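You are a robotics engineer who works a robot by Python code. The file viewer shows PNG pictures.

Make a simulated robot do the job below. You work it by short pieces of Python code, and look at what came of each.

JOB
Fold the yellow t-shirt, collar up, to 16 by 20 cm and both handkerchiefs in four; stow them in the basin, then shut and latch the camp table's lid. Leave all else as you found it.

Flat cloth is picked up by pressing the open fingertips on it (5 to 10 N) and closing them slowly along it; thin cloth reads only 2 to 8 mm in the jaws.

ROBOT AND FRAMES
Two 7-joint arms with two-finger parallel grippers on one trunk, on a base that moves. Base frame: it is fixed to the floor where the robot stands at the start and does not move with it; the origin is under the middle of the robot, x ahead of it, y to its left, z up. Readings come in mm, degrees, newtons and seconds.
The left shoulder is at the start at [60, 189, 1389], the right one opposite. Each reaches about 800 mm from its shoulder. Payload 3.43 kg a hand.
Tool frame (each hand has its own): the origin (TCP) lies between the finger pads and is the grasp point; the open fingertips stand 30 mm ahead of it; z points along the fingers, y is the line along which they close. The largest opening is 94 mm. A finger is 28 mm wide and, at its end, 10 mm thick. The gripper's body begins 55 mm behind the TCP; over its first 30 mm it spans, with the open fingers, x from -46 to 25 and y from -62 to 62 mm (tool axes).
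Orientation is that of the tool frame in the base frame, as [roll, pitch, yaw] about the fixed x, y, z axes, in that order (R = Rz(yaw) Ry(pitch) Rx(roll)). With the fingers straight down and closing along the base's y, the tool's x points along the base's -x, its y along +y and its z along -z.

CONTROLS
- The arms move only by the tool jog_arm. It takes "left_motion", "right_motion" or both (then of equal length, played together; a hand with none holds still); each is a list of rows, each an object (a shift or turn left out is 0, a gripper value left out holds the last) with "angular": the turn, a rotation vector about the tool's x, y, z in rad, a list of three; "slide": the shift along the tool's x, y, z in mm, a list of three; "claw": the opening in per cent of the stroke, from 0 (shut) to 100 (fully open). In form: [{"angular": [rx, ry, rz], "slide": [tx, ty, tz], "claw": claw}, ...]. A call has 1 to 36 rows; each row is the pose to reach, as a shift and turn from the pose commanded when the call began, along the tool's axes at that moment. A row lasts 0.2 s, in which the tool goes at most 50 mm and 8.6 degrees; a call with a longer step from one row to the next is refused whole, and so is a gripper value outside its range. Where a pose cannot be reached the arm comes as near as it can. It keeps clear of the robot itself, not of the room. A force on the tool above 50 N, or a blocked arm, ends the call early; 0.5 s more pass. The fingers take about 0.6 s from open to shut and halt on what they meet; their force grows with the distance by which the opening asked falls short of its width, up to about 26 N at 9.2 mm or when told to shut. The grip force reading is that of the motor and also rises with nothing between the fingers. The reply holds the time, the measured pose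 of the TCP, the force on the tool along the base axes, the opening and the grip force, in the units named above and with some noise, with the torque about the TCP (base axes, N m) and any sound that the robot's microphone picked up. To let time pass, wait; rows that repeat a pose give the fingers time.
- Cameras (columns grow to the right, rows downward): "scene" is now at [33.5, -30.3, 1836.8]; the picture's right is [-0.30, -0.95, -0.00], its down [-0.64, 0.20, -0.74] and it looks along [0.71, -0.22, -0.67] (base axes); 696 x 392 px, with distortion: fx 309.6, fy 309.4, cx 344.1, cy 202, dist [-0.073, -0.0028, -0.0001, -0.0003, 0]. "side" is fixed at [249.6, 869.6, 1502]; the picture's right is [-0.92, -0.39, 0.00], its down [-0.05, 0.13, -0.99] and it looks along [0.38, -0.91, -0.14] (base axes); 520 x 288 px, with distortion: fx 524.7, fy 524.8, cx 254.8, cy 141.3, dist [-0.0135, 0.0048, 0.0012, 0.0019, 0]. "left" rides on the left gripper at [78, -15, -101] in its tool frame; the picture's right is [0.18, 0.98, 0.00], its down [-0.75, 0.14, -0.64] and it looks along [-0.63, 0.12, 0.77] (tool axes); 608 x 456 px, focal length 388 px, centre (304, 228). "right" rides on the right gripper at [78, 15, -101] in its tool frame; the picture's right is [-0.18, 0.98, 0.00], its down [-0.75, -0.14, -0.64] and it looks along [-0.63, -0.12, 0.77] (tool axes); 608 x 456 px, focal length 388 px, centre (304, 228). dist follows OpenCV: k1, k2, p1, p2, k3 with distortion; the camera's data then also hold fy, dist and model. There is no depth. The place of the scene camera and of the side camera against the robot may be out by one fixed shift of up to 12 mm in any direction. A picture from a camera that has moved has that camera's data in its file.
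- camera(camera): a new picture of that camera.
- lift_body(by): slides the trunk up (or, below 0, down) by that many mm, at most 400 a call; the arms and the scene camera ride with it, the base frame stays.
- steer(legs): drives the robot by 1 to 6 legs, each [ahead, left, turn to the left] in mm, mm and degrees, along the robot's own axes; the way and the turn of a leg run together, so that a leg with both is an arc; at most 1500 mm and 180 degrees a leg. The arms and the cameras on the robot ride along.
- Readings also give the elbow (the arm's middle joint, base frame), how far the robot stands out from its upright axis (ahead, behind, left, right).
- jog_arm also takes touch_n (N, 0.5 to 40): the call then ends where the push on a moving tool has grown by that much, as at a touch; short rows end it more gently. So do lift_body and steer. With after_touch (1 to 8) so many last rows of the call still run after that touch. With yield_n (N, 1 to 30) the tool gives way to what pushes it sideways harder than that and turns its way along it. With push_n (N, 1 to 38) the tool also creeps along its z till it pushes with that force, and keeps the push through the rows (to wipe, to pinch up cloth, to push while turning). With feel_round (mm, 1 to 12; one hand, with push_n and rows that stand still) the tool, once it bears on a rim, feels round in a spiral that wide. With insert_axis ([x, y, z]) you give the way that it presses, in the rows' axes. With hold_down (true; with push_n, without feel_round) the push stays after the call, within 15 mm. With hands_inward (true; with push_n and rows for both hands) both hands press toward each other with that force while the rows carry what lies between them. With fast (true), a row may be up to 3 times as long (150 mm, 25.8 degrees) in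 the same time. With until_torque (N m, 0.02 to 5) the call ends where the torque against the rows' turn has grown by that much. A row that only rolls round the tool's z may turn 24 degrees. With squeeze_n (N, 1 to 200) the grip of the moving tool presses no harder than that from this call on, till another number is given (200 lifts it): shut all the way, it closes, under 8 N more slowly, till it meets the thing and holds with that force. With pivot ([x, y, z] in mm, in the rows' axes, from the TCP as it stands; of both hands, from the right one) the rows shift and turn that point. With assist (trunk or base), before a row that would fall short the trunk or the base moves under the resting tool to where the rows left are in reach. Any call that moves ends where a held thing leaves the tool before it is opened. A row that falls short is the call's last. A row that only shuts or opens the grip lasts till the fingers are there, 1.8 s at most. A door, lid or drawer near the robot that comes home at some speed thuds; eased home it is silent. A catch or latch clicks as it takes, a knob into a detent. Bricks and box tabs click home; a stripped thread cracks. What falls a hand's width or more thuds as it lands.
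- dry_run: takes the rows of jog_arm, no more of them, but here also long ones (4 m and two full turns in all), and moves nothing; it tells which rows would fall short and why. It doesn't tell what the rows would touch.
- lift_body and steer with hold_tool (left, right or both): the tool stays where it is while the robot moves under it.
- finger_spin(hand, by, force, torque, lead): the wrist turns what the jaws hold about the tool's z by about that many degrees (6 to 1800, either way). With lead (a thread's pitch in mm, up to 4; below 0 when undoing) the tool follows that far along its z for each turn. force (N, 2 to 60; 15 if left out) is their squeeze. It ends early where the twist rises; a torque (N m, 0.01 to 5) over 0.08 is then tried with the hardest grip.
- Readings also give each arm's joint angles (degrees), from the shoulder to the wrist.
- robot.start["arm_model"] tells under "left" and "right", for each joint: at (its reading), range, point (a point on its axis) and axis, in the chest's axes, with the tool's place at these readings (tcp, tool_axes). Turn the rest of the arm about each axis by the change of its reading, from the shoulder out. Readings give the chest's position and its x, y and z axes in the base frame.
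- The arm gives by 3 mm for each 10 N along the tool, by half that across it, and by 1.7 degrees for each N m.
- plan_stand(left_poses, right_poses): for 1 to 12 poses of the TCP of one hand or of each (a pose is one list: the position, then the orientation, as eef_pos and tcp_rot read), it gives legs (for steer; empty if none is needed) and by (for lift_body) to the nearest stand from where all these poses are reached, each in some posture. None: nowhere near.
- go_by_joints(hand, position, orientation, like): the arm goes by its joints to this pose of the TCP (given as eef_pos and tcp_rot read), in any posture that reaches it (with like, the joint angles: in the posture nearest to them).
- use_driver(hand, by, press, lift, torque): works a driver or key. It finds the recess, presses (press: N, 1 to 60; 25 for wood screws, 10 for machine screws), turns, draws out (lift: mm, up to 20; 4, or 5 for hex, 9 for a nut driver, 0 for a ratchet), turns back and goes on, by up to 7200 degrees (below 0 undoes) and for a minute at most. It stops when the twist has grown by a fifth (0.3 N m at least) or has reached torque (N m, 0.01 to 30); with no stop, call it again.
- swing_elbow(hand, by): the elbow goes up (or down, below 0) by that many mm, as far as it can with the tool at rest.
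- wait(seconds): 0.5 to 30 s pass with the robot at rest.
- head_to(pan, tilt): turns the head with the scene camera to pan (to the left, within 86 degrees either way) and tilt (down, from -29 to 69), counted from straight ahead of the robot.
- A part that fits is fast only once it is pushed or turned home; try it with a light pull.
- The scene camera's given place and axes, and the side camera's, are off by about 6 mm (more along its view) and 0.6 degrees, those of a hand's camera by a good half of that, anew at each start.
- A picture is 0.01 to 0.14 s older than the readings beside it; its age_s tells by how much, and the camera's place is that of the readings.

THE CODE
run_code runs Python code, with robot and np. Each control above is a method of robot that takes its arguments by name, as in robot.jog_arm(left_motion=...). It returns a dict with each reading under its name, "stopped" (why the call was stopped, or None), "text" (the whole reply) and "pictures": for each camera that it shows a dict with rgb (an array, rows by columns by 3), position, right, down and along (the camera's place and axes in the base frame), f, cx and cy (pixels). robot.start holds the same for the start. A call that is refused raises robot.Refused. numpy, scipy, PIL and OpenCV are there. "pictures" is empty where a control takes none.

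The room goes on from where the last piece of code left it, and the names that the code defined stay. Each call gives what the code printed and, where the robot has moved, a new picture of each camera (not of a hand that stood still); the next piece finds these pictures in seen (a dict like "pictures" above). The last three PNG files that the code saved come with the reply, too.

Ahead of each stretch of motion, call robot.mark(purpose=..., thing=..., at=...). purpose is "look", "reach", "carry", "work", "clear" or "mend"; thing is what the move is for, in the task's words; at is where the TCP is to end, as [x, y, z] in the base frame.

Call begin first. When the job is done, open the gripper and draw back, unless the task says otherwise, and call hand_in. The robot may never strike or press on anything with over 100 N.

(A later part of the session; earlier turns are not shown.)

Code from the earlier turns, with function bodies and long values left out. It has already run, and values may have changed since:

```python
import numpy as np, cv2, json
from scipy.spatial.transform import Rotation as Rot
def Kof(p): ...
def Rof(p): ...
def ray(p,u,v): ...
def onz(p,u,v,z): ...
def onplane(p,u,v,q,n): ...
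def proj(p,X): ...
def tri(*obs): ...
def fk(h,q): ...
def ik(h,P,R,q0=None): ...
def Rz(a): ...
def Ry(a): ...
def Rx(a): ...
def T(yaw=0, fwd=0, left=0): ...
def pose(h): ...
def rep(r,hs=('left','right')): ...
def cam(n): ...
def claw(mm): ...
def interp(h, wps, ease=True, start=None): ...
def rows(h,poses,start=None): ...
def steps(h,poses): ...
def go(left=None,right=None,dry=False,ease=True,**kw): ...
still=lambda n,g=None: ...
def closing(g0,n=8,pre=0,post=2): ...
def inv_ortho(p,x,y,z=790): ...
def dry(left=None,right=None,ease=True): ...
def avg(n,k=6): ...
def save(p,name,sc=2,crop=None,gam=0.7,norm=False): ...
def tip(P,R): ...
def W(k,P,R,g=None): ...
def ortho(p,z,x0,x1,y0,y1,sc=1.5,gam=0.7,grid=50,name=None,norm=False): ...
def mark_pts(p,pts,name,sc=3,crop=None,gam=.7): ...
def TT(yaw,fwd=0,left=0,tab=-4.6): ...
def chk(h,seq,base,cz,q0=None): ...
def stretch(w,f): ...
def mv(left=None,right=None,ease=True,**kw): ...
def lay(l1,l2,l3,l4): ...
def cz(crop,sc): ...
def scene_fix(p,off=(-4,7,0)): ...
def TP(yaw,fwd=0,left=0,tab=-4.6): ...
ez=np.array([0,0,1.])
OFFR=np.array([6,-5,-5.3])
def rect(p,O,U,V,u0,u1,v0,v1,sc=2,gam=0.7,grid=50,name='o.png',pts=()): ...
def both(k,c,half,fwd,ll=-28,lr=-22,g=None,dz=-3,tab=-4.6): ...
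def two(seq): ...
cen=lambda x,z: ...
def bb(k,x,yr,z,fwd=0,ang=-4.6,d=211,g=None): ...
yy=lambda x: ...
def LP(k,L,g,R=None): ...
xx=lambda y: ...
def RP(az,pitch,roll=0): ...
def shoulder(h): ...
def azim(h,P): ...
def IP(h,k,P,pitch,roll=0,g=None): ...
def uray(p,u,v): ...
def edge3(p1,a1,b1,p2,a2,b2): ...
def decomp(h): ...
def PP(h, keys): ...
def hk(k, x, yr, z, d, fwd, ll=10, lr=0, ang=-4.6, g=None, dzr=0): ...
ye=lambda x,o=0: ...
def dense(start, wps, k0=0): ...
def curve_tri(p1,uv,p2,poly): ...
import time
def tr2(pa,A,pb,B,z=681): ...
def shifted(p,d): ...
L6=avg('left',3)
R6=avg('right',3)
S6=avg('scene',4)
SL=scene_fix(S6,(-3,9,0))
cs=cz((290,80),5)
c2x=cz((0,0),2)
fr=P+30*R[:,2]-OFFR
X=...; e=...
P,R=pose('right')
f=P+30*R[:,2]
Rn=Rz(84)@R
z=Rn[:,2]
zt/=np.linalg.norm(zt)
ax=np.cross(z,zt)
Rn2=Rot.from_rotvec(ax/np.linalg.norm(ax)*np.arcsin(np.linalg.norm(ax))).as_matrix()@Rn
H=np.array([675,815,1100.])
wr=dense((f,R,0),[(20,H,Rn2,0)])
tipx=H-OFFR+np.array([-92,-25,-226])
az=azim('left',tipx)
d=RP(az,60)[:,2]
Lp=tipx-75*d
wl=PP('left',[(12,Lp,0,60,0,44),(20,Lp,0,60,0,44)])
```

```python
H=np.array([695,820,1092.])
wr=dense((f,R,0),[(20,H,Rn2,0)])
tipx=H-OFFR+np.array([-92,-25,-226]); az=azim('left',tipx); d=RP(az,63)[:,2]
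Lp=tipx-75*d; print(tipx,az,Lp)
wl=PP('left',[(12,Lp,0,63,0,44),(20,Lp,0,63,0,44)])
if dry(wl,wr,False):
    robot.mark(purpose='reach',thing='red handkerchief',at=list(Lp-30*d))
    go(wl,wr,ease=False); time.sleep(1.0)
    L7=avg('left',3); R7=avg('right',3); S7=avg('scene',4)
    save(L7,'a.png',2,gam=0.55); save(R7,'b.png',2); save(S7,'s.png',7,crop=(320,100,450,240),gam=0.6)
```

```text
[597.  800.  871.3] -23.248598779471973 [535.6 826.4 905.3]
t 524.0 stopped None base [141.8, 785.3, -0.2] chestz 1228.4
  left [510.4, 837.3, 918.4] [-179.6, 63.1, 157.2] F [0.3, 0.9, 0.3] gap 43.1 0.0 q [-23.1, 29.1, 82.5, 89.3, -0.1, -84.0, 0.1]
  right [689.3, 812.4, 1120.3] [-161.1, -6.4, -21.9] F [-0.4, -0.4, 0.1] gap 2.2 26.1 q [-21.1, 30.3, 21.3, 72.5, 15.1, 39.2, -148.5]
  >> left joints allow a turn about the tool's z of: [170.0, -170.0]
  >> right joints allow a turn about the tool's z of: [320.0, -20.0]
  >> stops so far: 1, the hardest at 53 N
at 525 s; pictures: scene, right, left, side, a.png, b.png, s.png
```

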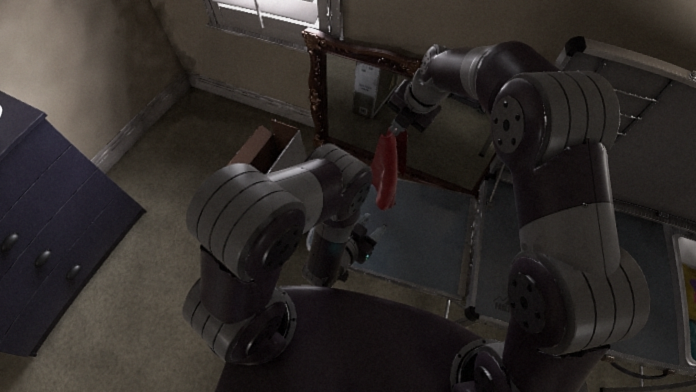

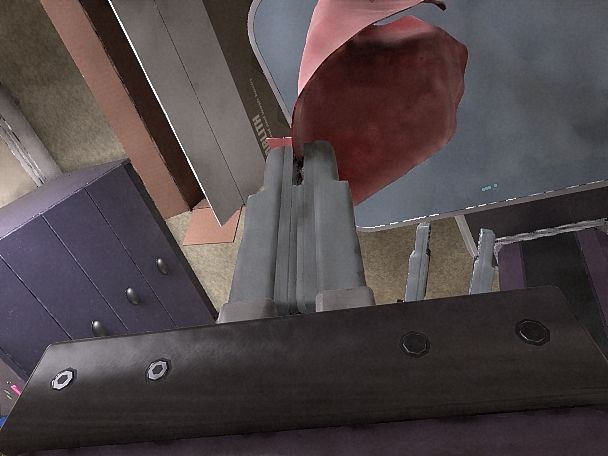

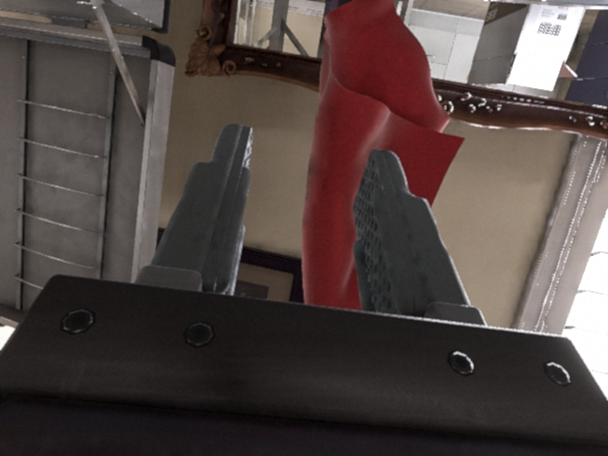

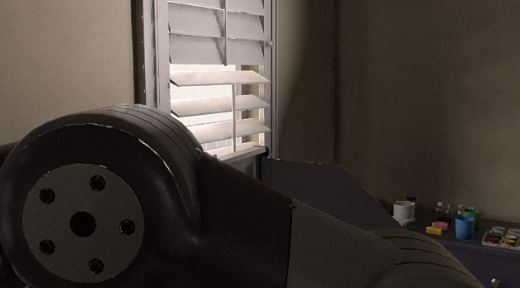

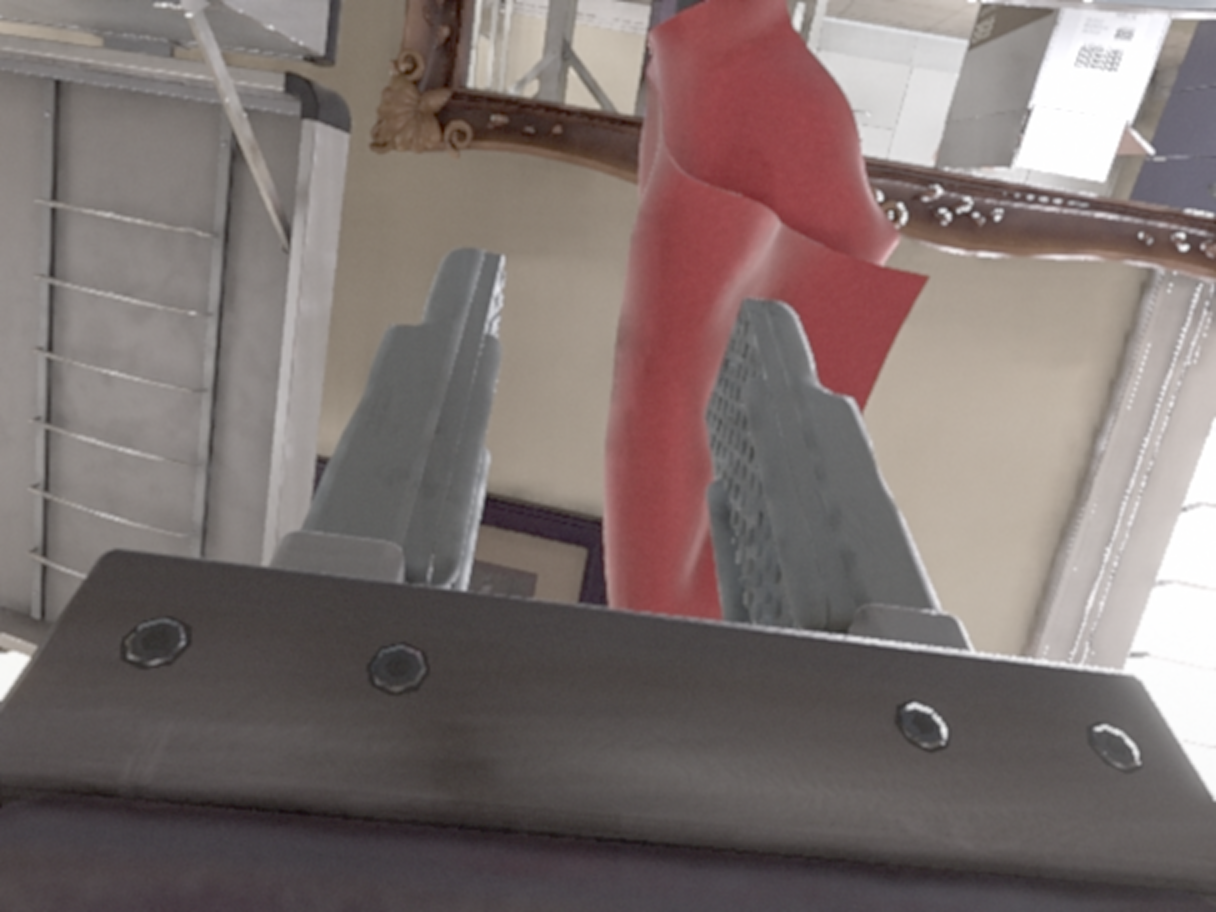

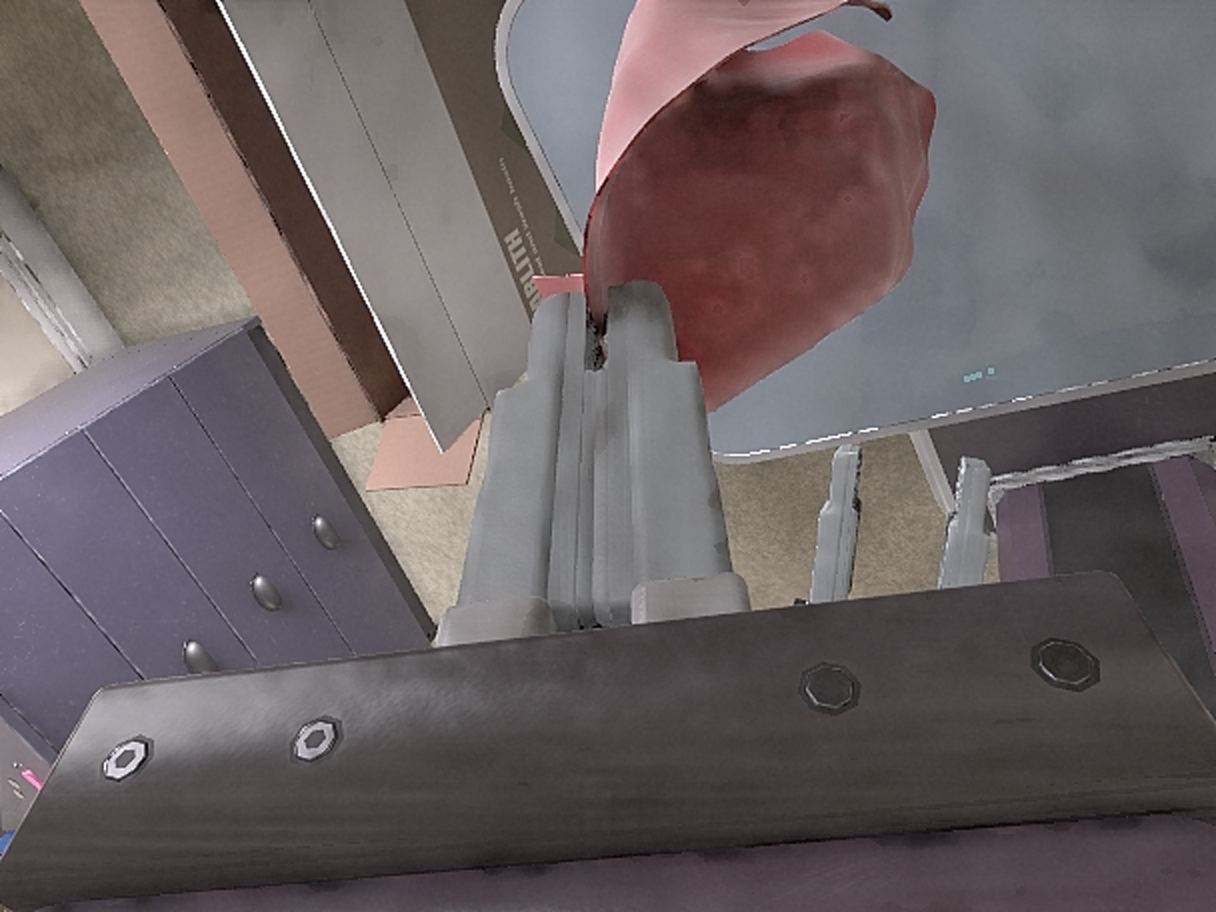

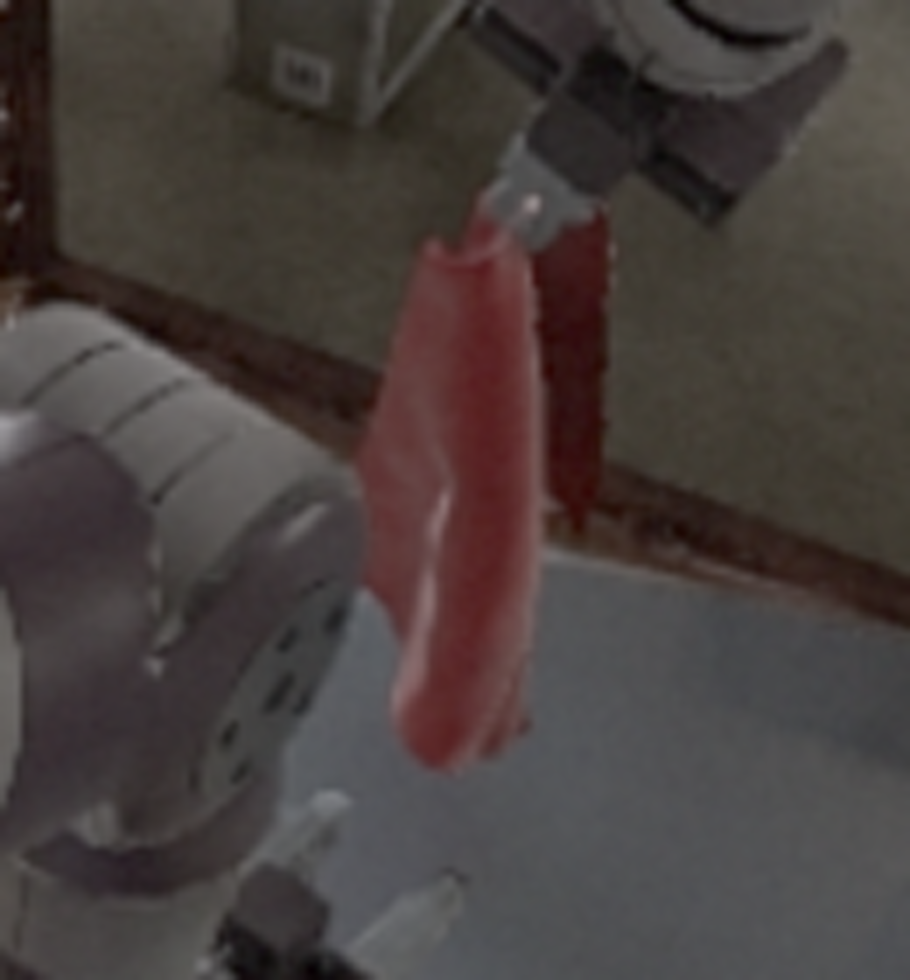

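```python
SL=scene_fix(S7,(-3,9,0)); cs=cz((320,100),7)
P,R=pose('right'); fr=P+30*R[:,2]-OFFR; print('pinch',fr)
Pl,Rl=pose('left')
fl=Pl+30*Rl[:,2]
mark_pts(SL,[fl+21.5*Rl[:,1],fl-21.5*Rl[:,1],fr],'s.png',sc=9,crop=(335,110,430,235),gam=0.55)
o=np.array(L7['position']); d=uray(L7,*c2x(928,278))
pts=[o+t*d for t in range(200,380,20)]
for X in pts: print(X,round(np.linalg.norm(X-fr)),(proj(SL,X[None])[0]-[320,100])*7)
low=[cs(*a) for a in [(340,560),(362,592),(380,605),(402,642),(392,700),(400,745),(440,772),(470,760)]]
for a in [(880,262),(850,255),(820,243),(780,220),(730,192),(690,175)]:
    print('low',a,curve_tri(L7,c2x(*a),SL,low))
up=[cs(*a) for a in [(425,240),(405,310),(385,390),(360,465),(345,510)]]
for a in [(900,330),(865,405)]:
    print('up',a,curve_tri(L7,c2x(*a),SL,up))
save(L7,'a.png',5,crop=(290,0,480,220),gam=0.55)
```

```text
pinch [ 689.9  825.2 1097.4]
[589.2 884.6 880.4] 246 [259.2 723.6]
[609.1 885.7 879. ] 241 [267.9 684.1]
[629.1 886.8 877.6] 236 [276.3 645.6]
[649.  887.9 876.3] 233 [284.6 608.1]
[668.9 889.  874.9] 232 [292.7 571.4]
[688.8 890.1 873.6] 233 [300.5 535.6]
[708.8 891.2 872.2] 235 [308.2 500.6]
[728.7 892.4 870.8] 239 [315.7 466.5]
[748.6 893.5 869.5] 245 [323.  433.2]
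low (880, 262) (array([683.6, 873.2, 871. ]), np.float64(0.2))
low (850, 255) (array([673.4, 863.1, 871. ]), np.float64(0.0))
low (820, 243) (array([667.6, 852.9, 869. ]), np.float64(0.0))
low (780, 220) (array([655.3, 839.8, 864.8]), np.float64(0.0))
low (730, 192) (array([609.4, 830.8, 864.4]), np.float64(0.0))
low (690, 175) (array([601.8, 820.8, 862.5]), np.float64(0.0))
up (900, 330) (array([694.8, 885.5, 892.6]), np.float64(3.7))
up (865, 405) (array([675.8, 879.4, 920.1]), np.float64(2.6))
at 525 s; pictures: s.png, a.png
```

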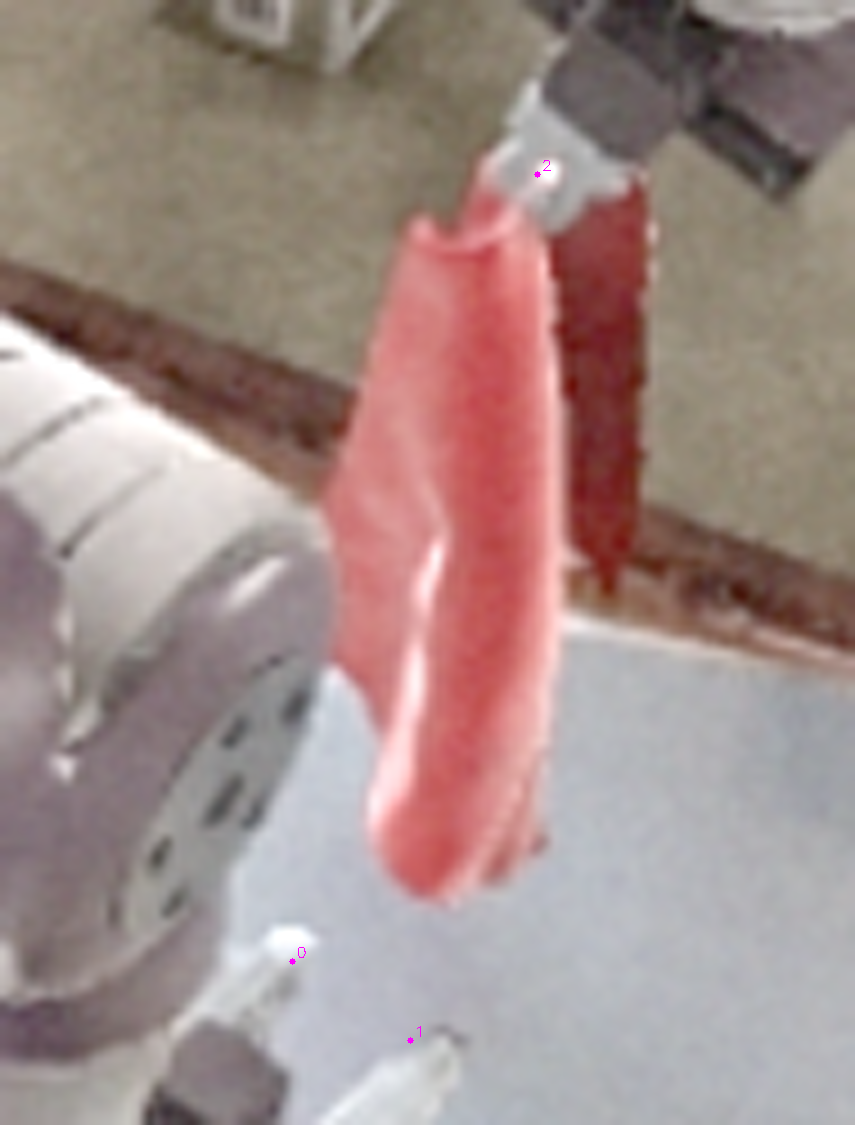

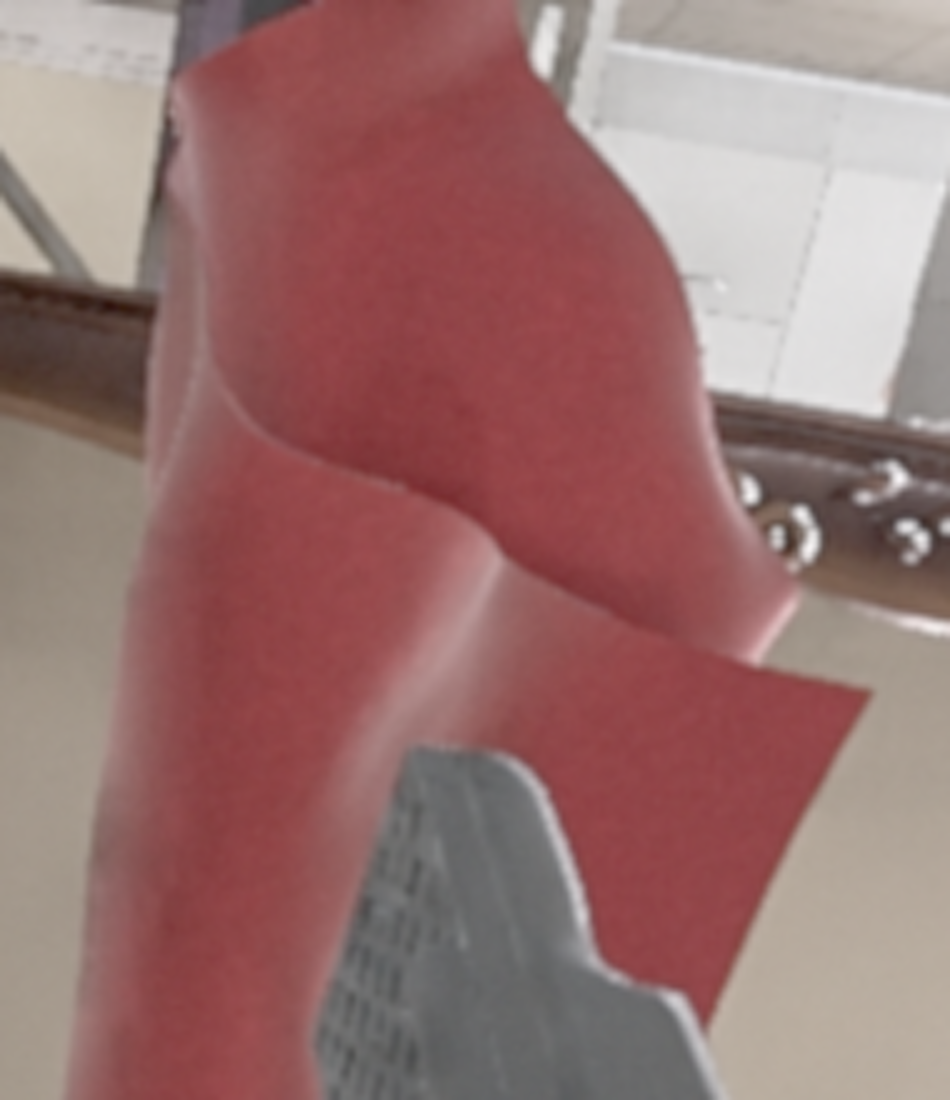

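```python
am=robot.start['arm_model']
for h in('left','right'):
    for j in am[h]['joints'] if isinstance(am[h],dict) and 'joints' in am[h] else am[h]:
        print(h,j)
save(R7,'b.png',5,crop=(280,0,480,170),gam=0.7)
print('P1',tri((R7,*c2x(888,17)),(scene_fix(S7,(3,4,-5)),*cs(578,530))))
print('P1b',tri((shifted(R7,-OFFR),*c2x(888,17)),(L7,*c2x(900,236))))
```

```text
left at
left range
left point
left axis
left slides
left tcp
left tool_axes
right at
right range
right point
right axis
right slides
right tcp
right tool_axes
P1 (array([706.4, 773.2, 901.6]), [1.4, 1.4])
P1b (array([695.6, 831.4, 855.7]), [46.6, 46.6])
at 525 s; pictures: b.png
```

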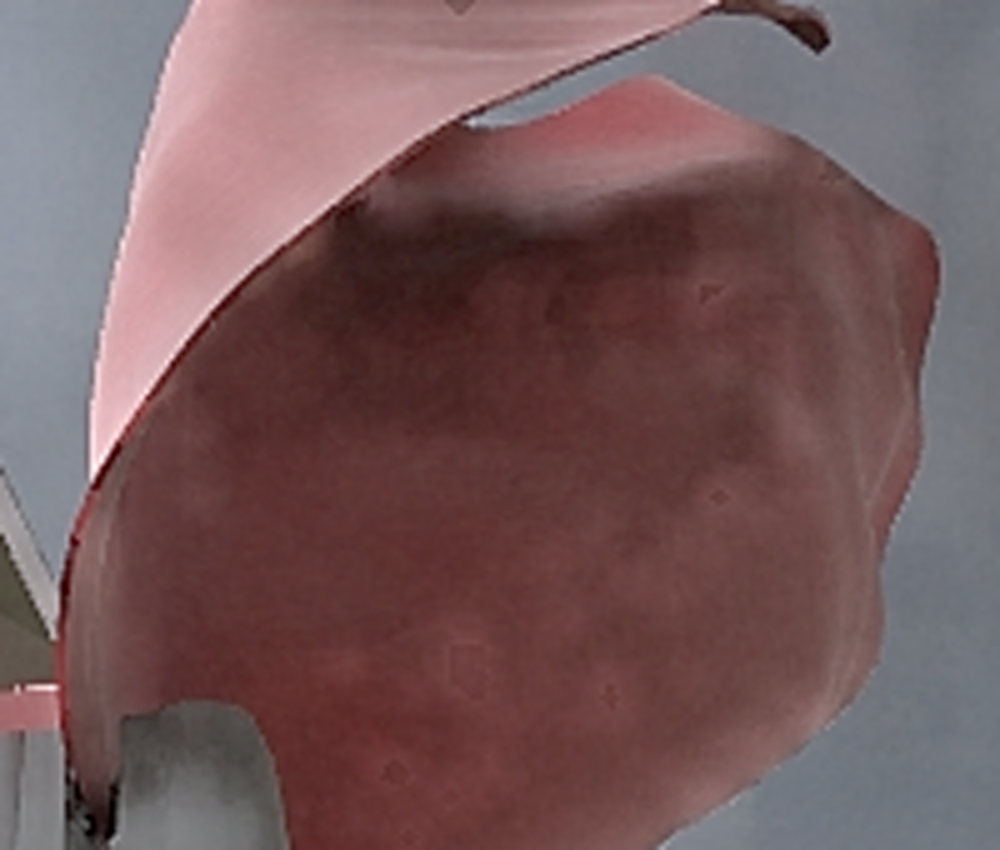

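```python
am=robot.start['arm_model']
for k in ('range','point','axis','at'): print(k,am['left'][k])
print(pose('right'),pose('left'))
```

```text
range [[-129.0, 129.0], [-18.0, 155.0], [-26.0, 95.0], [2.0, 147.0], [-164.0, 164.0], [-115.0, 55.0], [-172.0, 172.0]]
point [[59.0, 189.5, -99.7], [59.0, 189.6, 0.3], [91.5, 174.3, 155.0], [124.0, 159.1, 313.5], [206.1, 120.5, 291.8], [342.0, 56.7, 185.6], [341.5, 56.4, 115.6]]
axis [[-0.0007, 0.0005, 1.0], [0.425, 0.9052, -0.0002], [0.425, 0.9052, -0.0002], [0.425, 0.9052, -0.0002], [-0.7389, 0.347, 0.5776], [0.4206, 0.9072, -0.007], [0.0077, 0.0042, 1.0]]
at [-25.15, 13.15, -12.67, 124.85, 0.48, 55.02, 24.88]
(array([ 689.3,  812.4, 1120.3]), array([[ 0.9, -0.3,  0.2],
       [-0.4, -0.9,  0.3],
       [ 0.1, -0.3, -0.9]])) (array([510.4, 837.3, 918.4]), array([[-0.4,  0.4,  0.8],
       [ 0.2,  0.9, -0.4],
       [-0.9, -0. , -0.5]]))
at 525 s; pictures: none, as the robot has not moved
```

```python
P,R=pose('right'); f=P+30*R[:,2]; f7=f.copy(); R7h=R.copy()
H=np.array([572,800,1092.]); rot=20
def moved(X): return H-OFFR+Rz(rot)@(np.array(X)-(f7-OFFR))
tipx=moved([695,890,873]); Rg=RP(51+rot-180,78,0); d=Rg[:,2]
Lp=tipx+[0,0,10]-62*d; print(tipx,Lp)
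wr=dense((f,R,0),[(6,f+[-4,-3,0],Rz(3)@R,0),(24,H,Rz(rot)@R,0)])
Pl,Rl=pose('left'); fl=Pl+30*Rl[:,2]
wl=dense((fl,Rl,44),[(8,[545,915,903],RP(-48,67,0),42),(16,[565,945,899],RP(-84,74,0),40),(24,Lp,Rg,38)])
print(dry(wl,wr,False))
print(chk('left',[(w[1],w[2]) for w in wl[::3]+[wl[-1]]],(141.8,785.3),1228))
print(chk('right',[(w[1],w[2]) for w in wr[::3]+[wr[-1]]],(141.8,785.3),1228))
```

```text
[548.7 867.6 872.9] [568.4 925.  895.8]
True
[(0, 0, -83, -6, -2), (0, 0, -79, -37, -12), (0, 0, -71, -65, -12), (0, 0, -69, -86, -3), (0, 0, -73, -105, 8), (0, 0, -81, -117, 16), (0, 0, -88, -123, 20), (0, 0, -95, -127, 24), (0, 0, -100, -130, 26)]
[(0, 0, 40, 16, -150), (0, 0, 40, 17, -153), (0, 0, 40, 18, -156), (0, 0, 39, 19, -160), (0, 0, 37, 21, -165), (0, 0, 35, 24, -170), (0, 0, 37, 24, -172), (0, 0, 42, 22, -172), (0, 0, 46, 21, -172)]
at 525 s; pictures: scene, side
```

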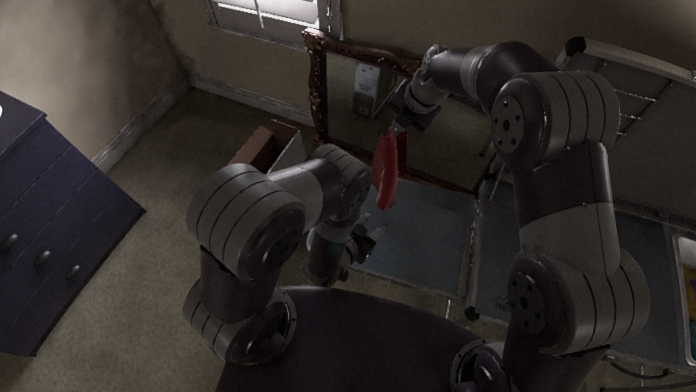

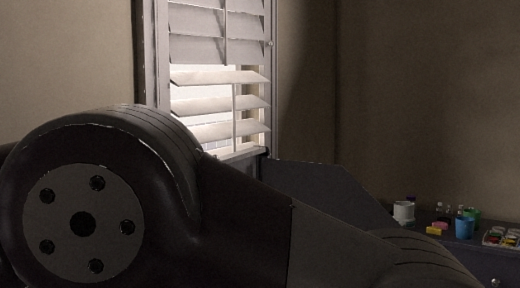

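```python
H=np.array([572,810,1092.]); rot=14
tipx=moved([695,890,873]); Rg=RP(-109,78,0); d=Rg[:,2]
Lp=tipx+[0,0,10]-62*d; print(tipx,Lp)
wr=dense((f,R,0),[(6,f+[-4,-3,0],Rz(2)@R,0),(24,H,Rz(rot)@R,0)])
wl=dense((fl,Rl,44),[(8,[545,920,903],RP(-48,67,0),42),(16,[568,955,899],RP(-84,74,0),40),(24,Lp,Rg,38)])
if dry(wl,wr,False):
    robot.mark(purpose='reach',thing='red handkerchief',at=list(Lp-30*d))
    go(wl,wr,ease=False); time.sleep(1.0)
    L8=avg('left',3); R8=avg('right',3); S8=avg('scene',4)
    save(L8,'a.png',2,gam=0.55); save(S8,'s.png',7,crop=(300,130,450,270),gam=0.6)
```

```text
[555.3 879.1 872.9] [575.1 936.4 895.8]
t 530.0 stopped None base [141.8, 785.3, -0.2] chestz 1228.2
  left [586.1, 964.5, 902.0] [-179.8, 78.1, 71.0] F [0.1, 0.7, 0.3] gap 36.9 0.0 q [22.7, 88.4, 22.6, 32.8, -131.7, -102.5, 26.8]
  right [567.2, 802.1, 1120.7] [-161.3, -6.4, -7.6] F [-0.1, -0.5, 0.1] gap 2.2 26.1 q [-24.3, 7.4, 32.7, 95.9, 24.9, 30.9, -169.3]
  >> left joints allow a turn about the tool's z of: [200.0, -140.0]
  >> right joints allow a turn about the tool's z of: [340.0, 0.0]
  >> stops so far: 1, the hardest at 53 N
at 530 s; pictures: scene, right, left, side, a.png, s.png
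```

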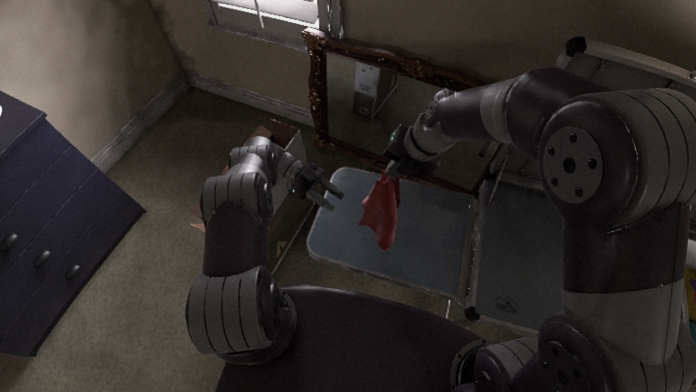

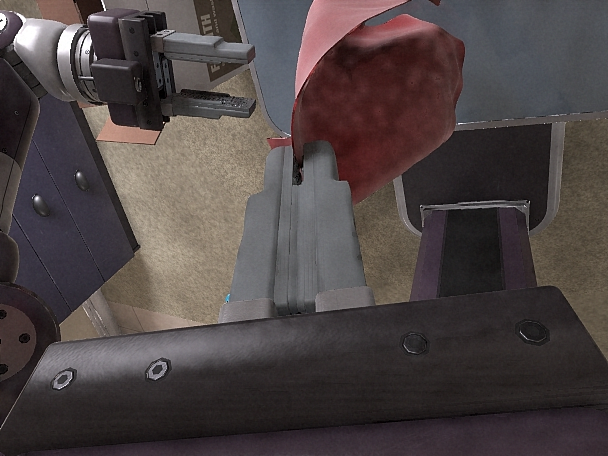

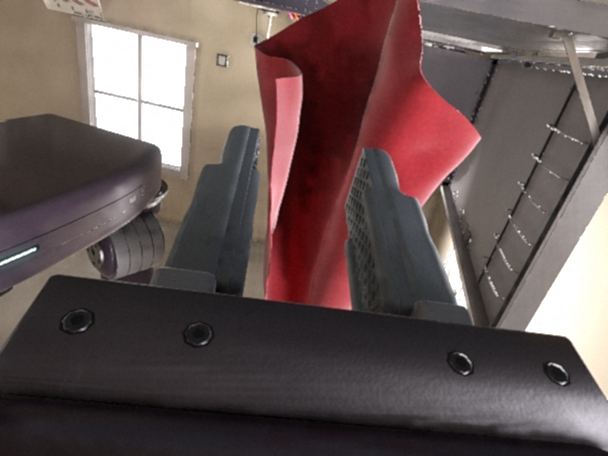

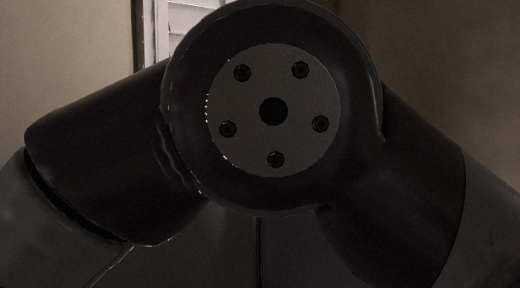

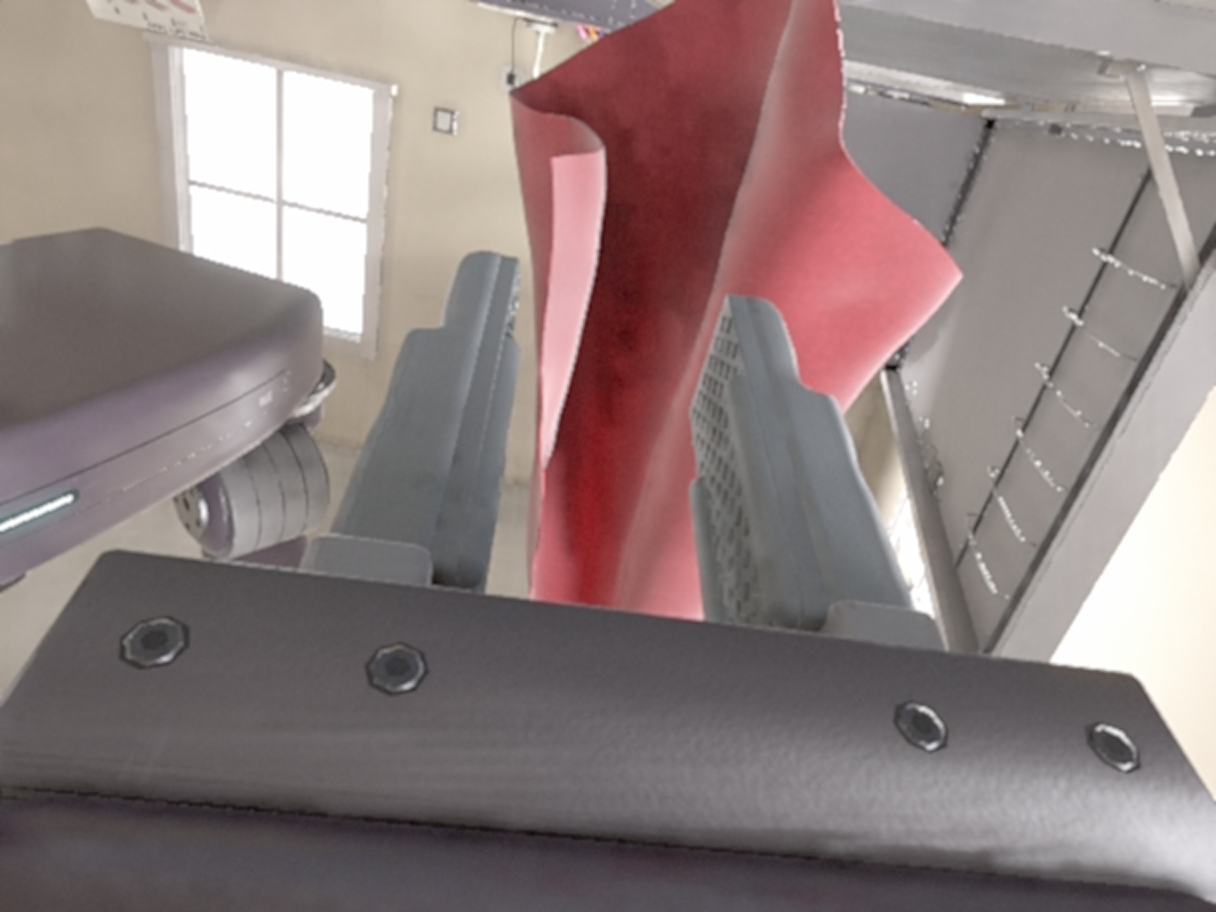

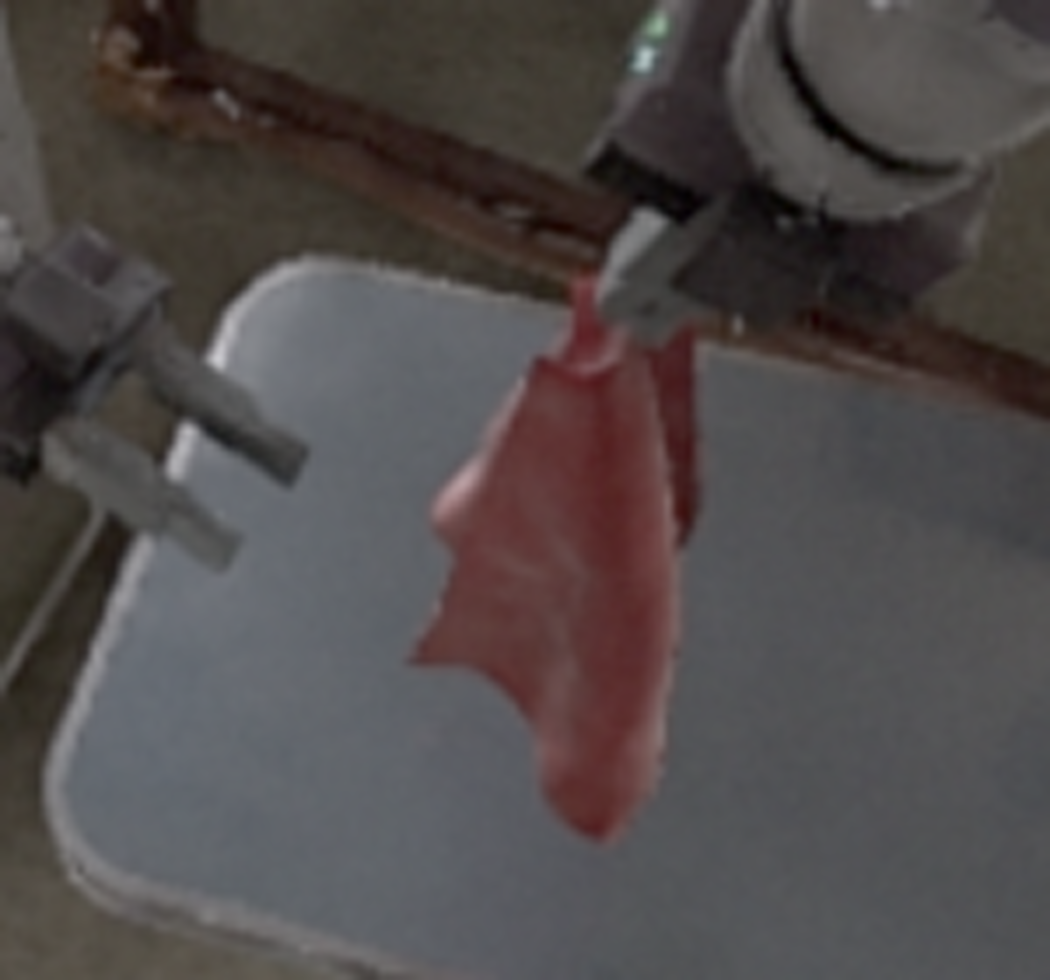

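```python
SL=scene_fix(S8,(-3,9,0)); cs=cz((300,130),7)
P,R=pose('right'); f8=P+30*R[:,2]
dR=R@R7h.T
def carried(p):
    q=dict(p); q['position']=(f8-OFFR)+dR@(np.array(p['position'])-(f7-OFFR))
    for k in('right','down','along'): q[k]=dR@np.array(p[k])
    return q
L7m=carried(L7)
print('tip scene',tri((L8,*c2x(552,157)),(SL,*cs(408,660))),'tip L7',tri((L8,*c2x(552,157)),(L7m,*c2x(928,278))))
low7=[c2x(*a) for a in [(928,278),(880,264),(850,255),(820,243),(790,226),(775,213),(730,192),(690,175)]]
for a in [(575,154),(595,152),(604,148),(597,133),(575,118)]: print('low',a,curve_tri(L8,c2x(*a),L7m,low7))
up7=[c2x(*a) for a in [(928,278),(900,325),(880,370),(865,405)]]
for a in [(553,200),(552,250),(547,320)]: print('up',a,curve_tri(L8,c2x(*a),L7m,up7))
Pl,Rl=pose('left'); fl=Pl+30*Rl[:,2]; print(fl)
print('fingers by scene',onplane(SL,*cs(298,468),fl,ez),onplane(SL,*cs(230,552),fl,ez), fl+(18.5+5)*Rl[:,1], fl-(18.5+5)*Rl[:,1])
save(L8,'a.png',5,crop=(220,20,380,300),gam=0.55)
```

```text
tip scene (array([532.8, 867.7, 873.4]), [2.4, 2.4]) tip L7 (array([537.6, 874.6, 873.9]), [0.6, 0.6])
low (575, 154) (array([539.5, 861.8, 872.9]), np.float64(0.0))
low (595, 152) (array([543.4, 856.2, 871.8]), np.float64(0.0))
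low (604, 148) (array([543.7, 849.2, 871. ]), np.float64(0.0))
low (597, 133) (array([536.6, 834.8, 868.9]), np.float64(0.1))
low (575, 118) (array([525.5, 824.5, 867. ]), np.float64(0.0))
up (553, 200) (array([538.6, 871.8, 884.4]), np.float64(0.0))
up (552, 250) (array([539.4, 868.7, 898.4]), np.float64(0.1))
up (547, 320) (array([539.9, 865.1, 919.9]), np.float64(0.1))
[576.4 936.8 895.8]
fingers by scene [591.9 929.9 895.8] [547.5 945.8 895.8] [598.6 929.1 895.8] [554.3 944.5 895.8]
at 530 s; pictures: a.png
```

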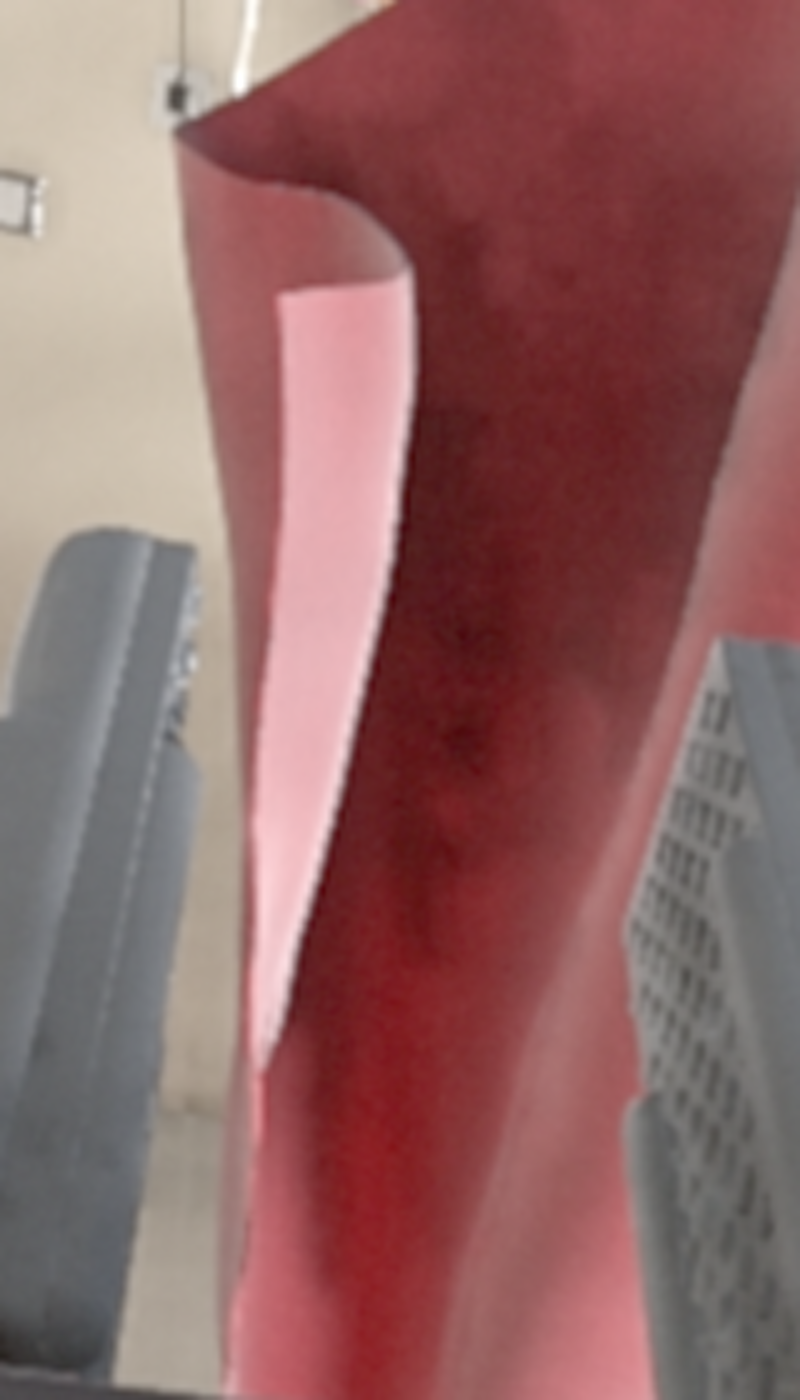

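```python
Rg=RP(-86,80,0)
wl=dense((fl,Rl,38),[(5,[541,903,890],RP(-92,80,0),36),(10,[541,852,881],Rg,32)])
if dry(wl,None,False):
    robot.mark(purpose='reach',thing='red handkerchief',at=list(wl[-1][1]))
    go(wl,None,ease=False); time.sleep(0.3)
    L9=avg('left',3); S9=avg('scene',4)
    save(L9,'a.png',3,crop=(150,0,450,320),gam=0.55); save(S9,'s.png',9,crop=(320,160,420,260),gam=0.6)
```

```text
t 533.3 stopped None base [141.8, 785.3, -0.2] chestz 1228.2
  left [538.9, 881.2, 885.8] [-179.6, 79.9, 94.6] F [0.2, 0.9, 0.4] gap 31.0 0.1 q [19.8, 67.2, 49.6, 56.8, -106.5, -81.7, 6.2]
  >> left joints allow a turn about the tool's z of: [190.0, -170.0]
  >> stops so far: 1, the hardest at 53 N
at 533 s; pictures: scene, left, side, a.png, s.png
```

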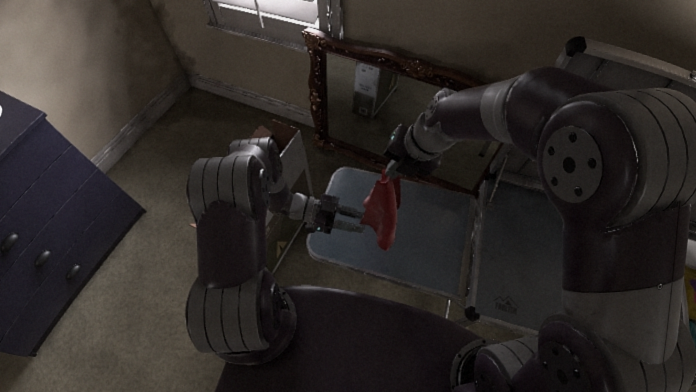

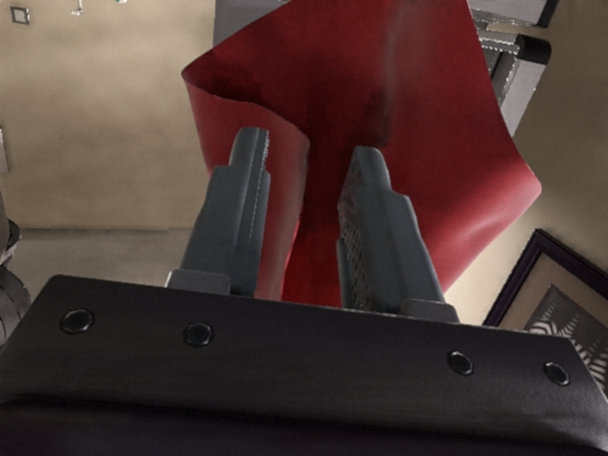

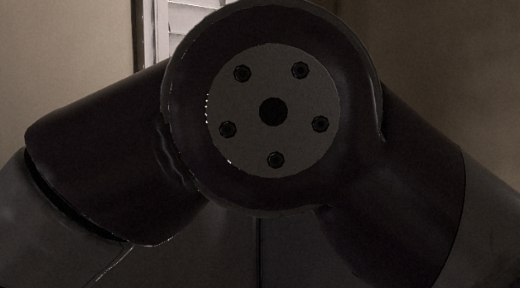

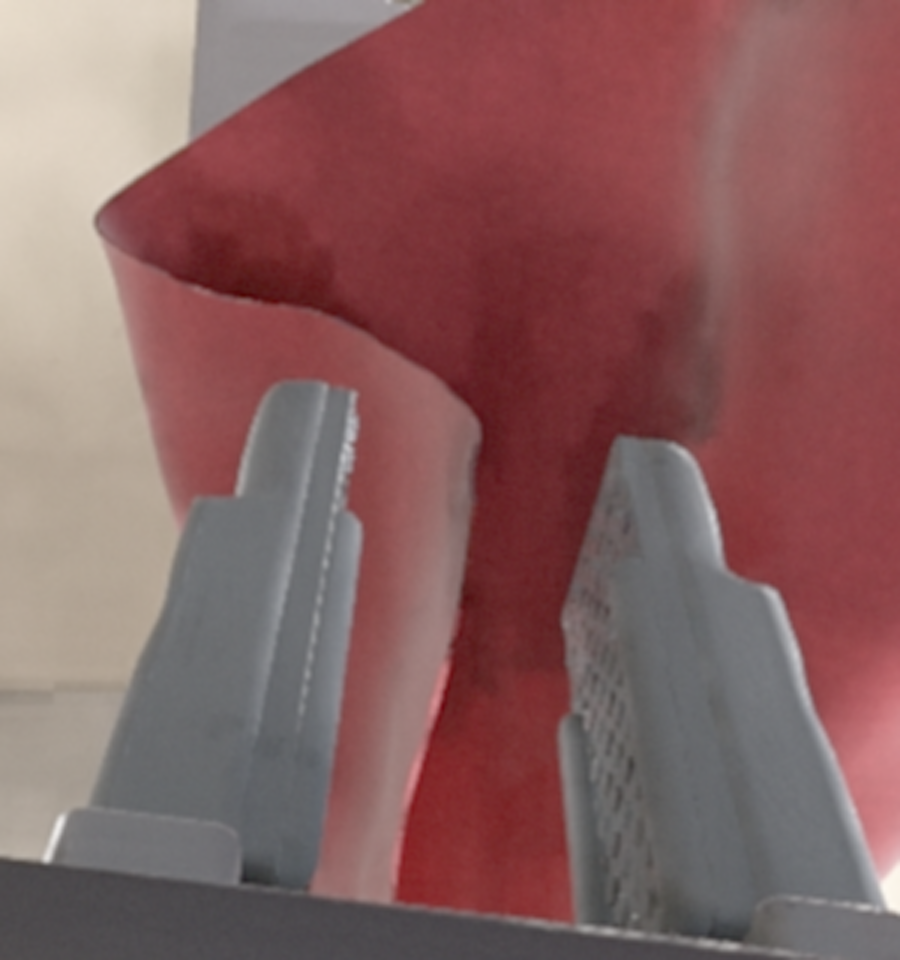

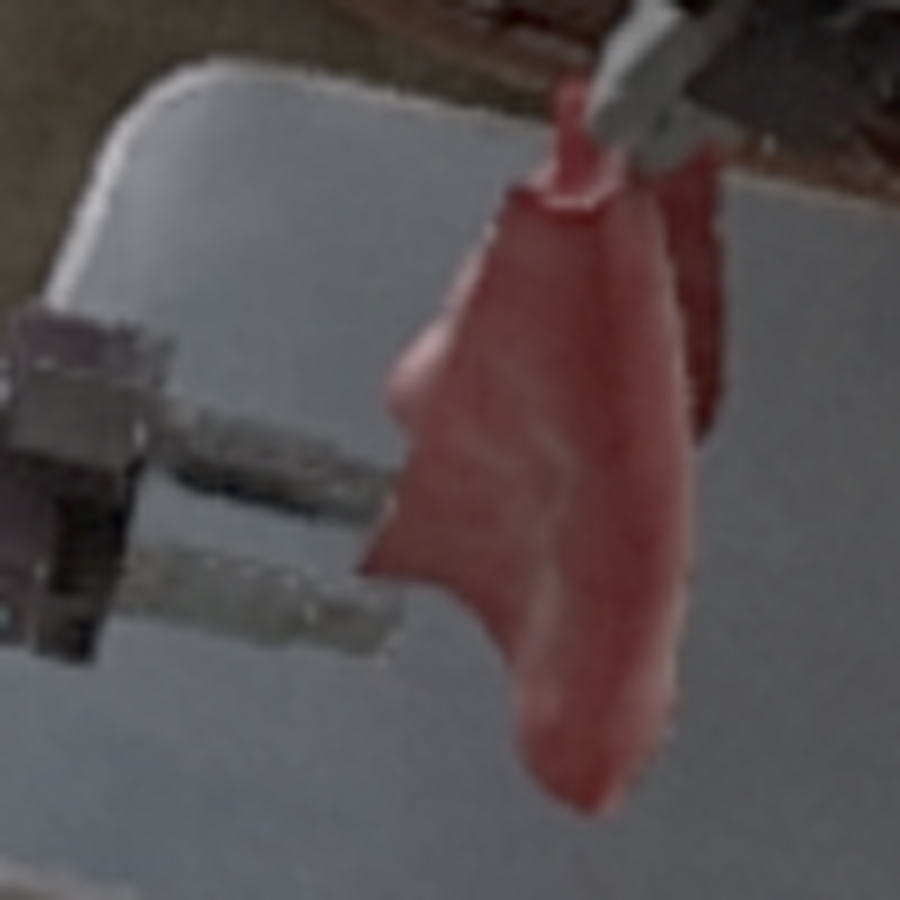

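```python
robot.mark(purpose='reach',thing='red handkerchief',at=[540,876,885])
rows_=[{'slide':[0,0,3],'claw':claw(24)},{'slide':[0,0,5],'claw':claw(16)},{'slide':[0,0,5],'claw':claw(8)},{'slide':[0,0,5],'claw':0},{'slide':[0,0,5],'claw':0},{'slide':[0,0,5],'claw':0}]
r=rep(robot.jog_arm(left_motion=rows_,squeeze_n=20),['left'])
L9=avg('left',3); S9=avg('scene',4)
save(L9,'a.png',3,crop=(150,0,450,320),gam=0.55); save(S9,'s.png',9,crop=(320,160,420,260),gam=0.6)
```

```text
t 534.9 stopped None base [141.8, 785.3, -0.2] chestz 1228.2
  left [539.2, 876.1, 885.3] [179.1, 80.0, 93.3] F [0.4, 0.7, 0.2] gap 1.9 25.7 q [19.0, 67.2, 49.8, 56.8, -105.7, -81.6, 5.9]
  >> left joints allow a turn about the tool's z of: [190.0, -170.0]
  >> stops so far: 1, the hardest at 53 N
at 535 s; pictures: scene, left, side, a.png, s.png
```

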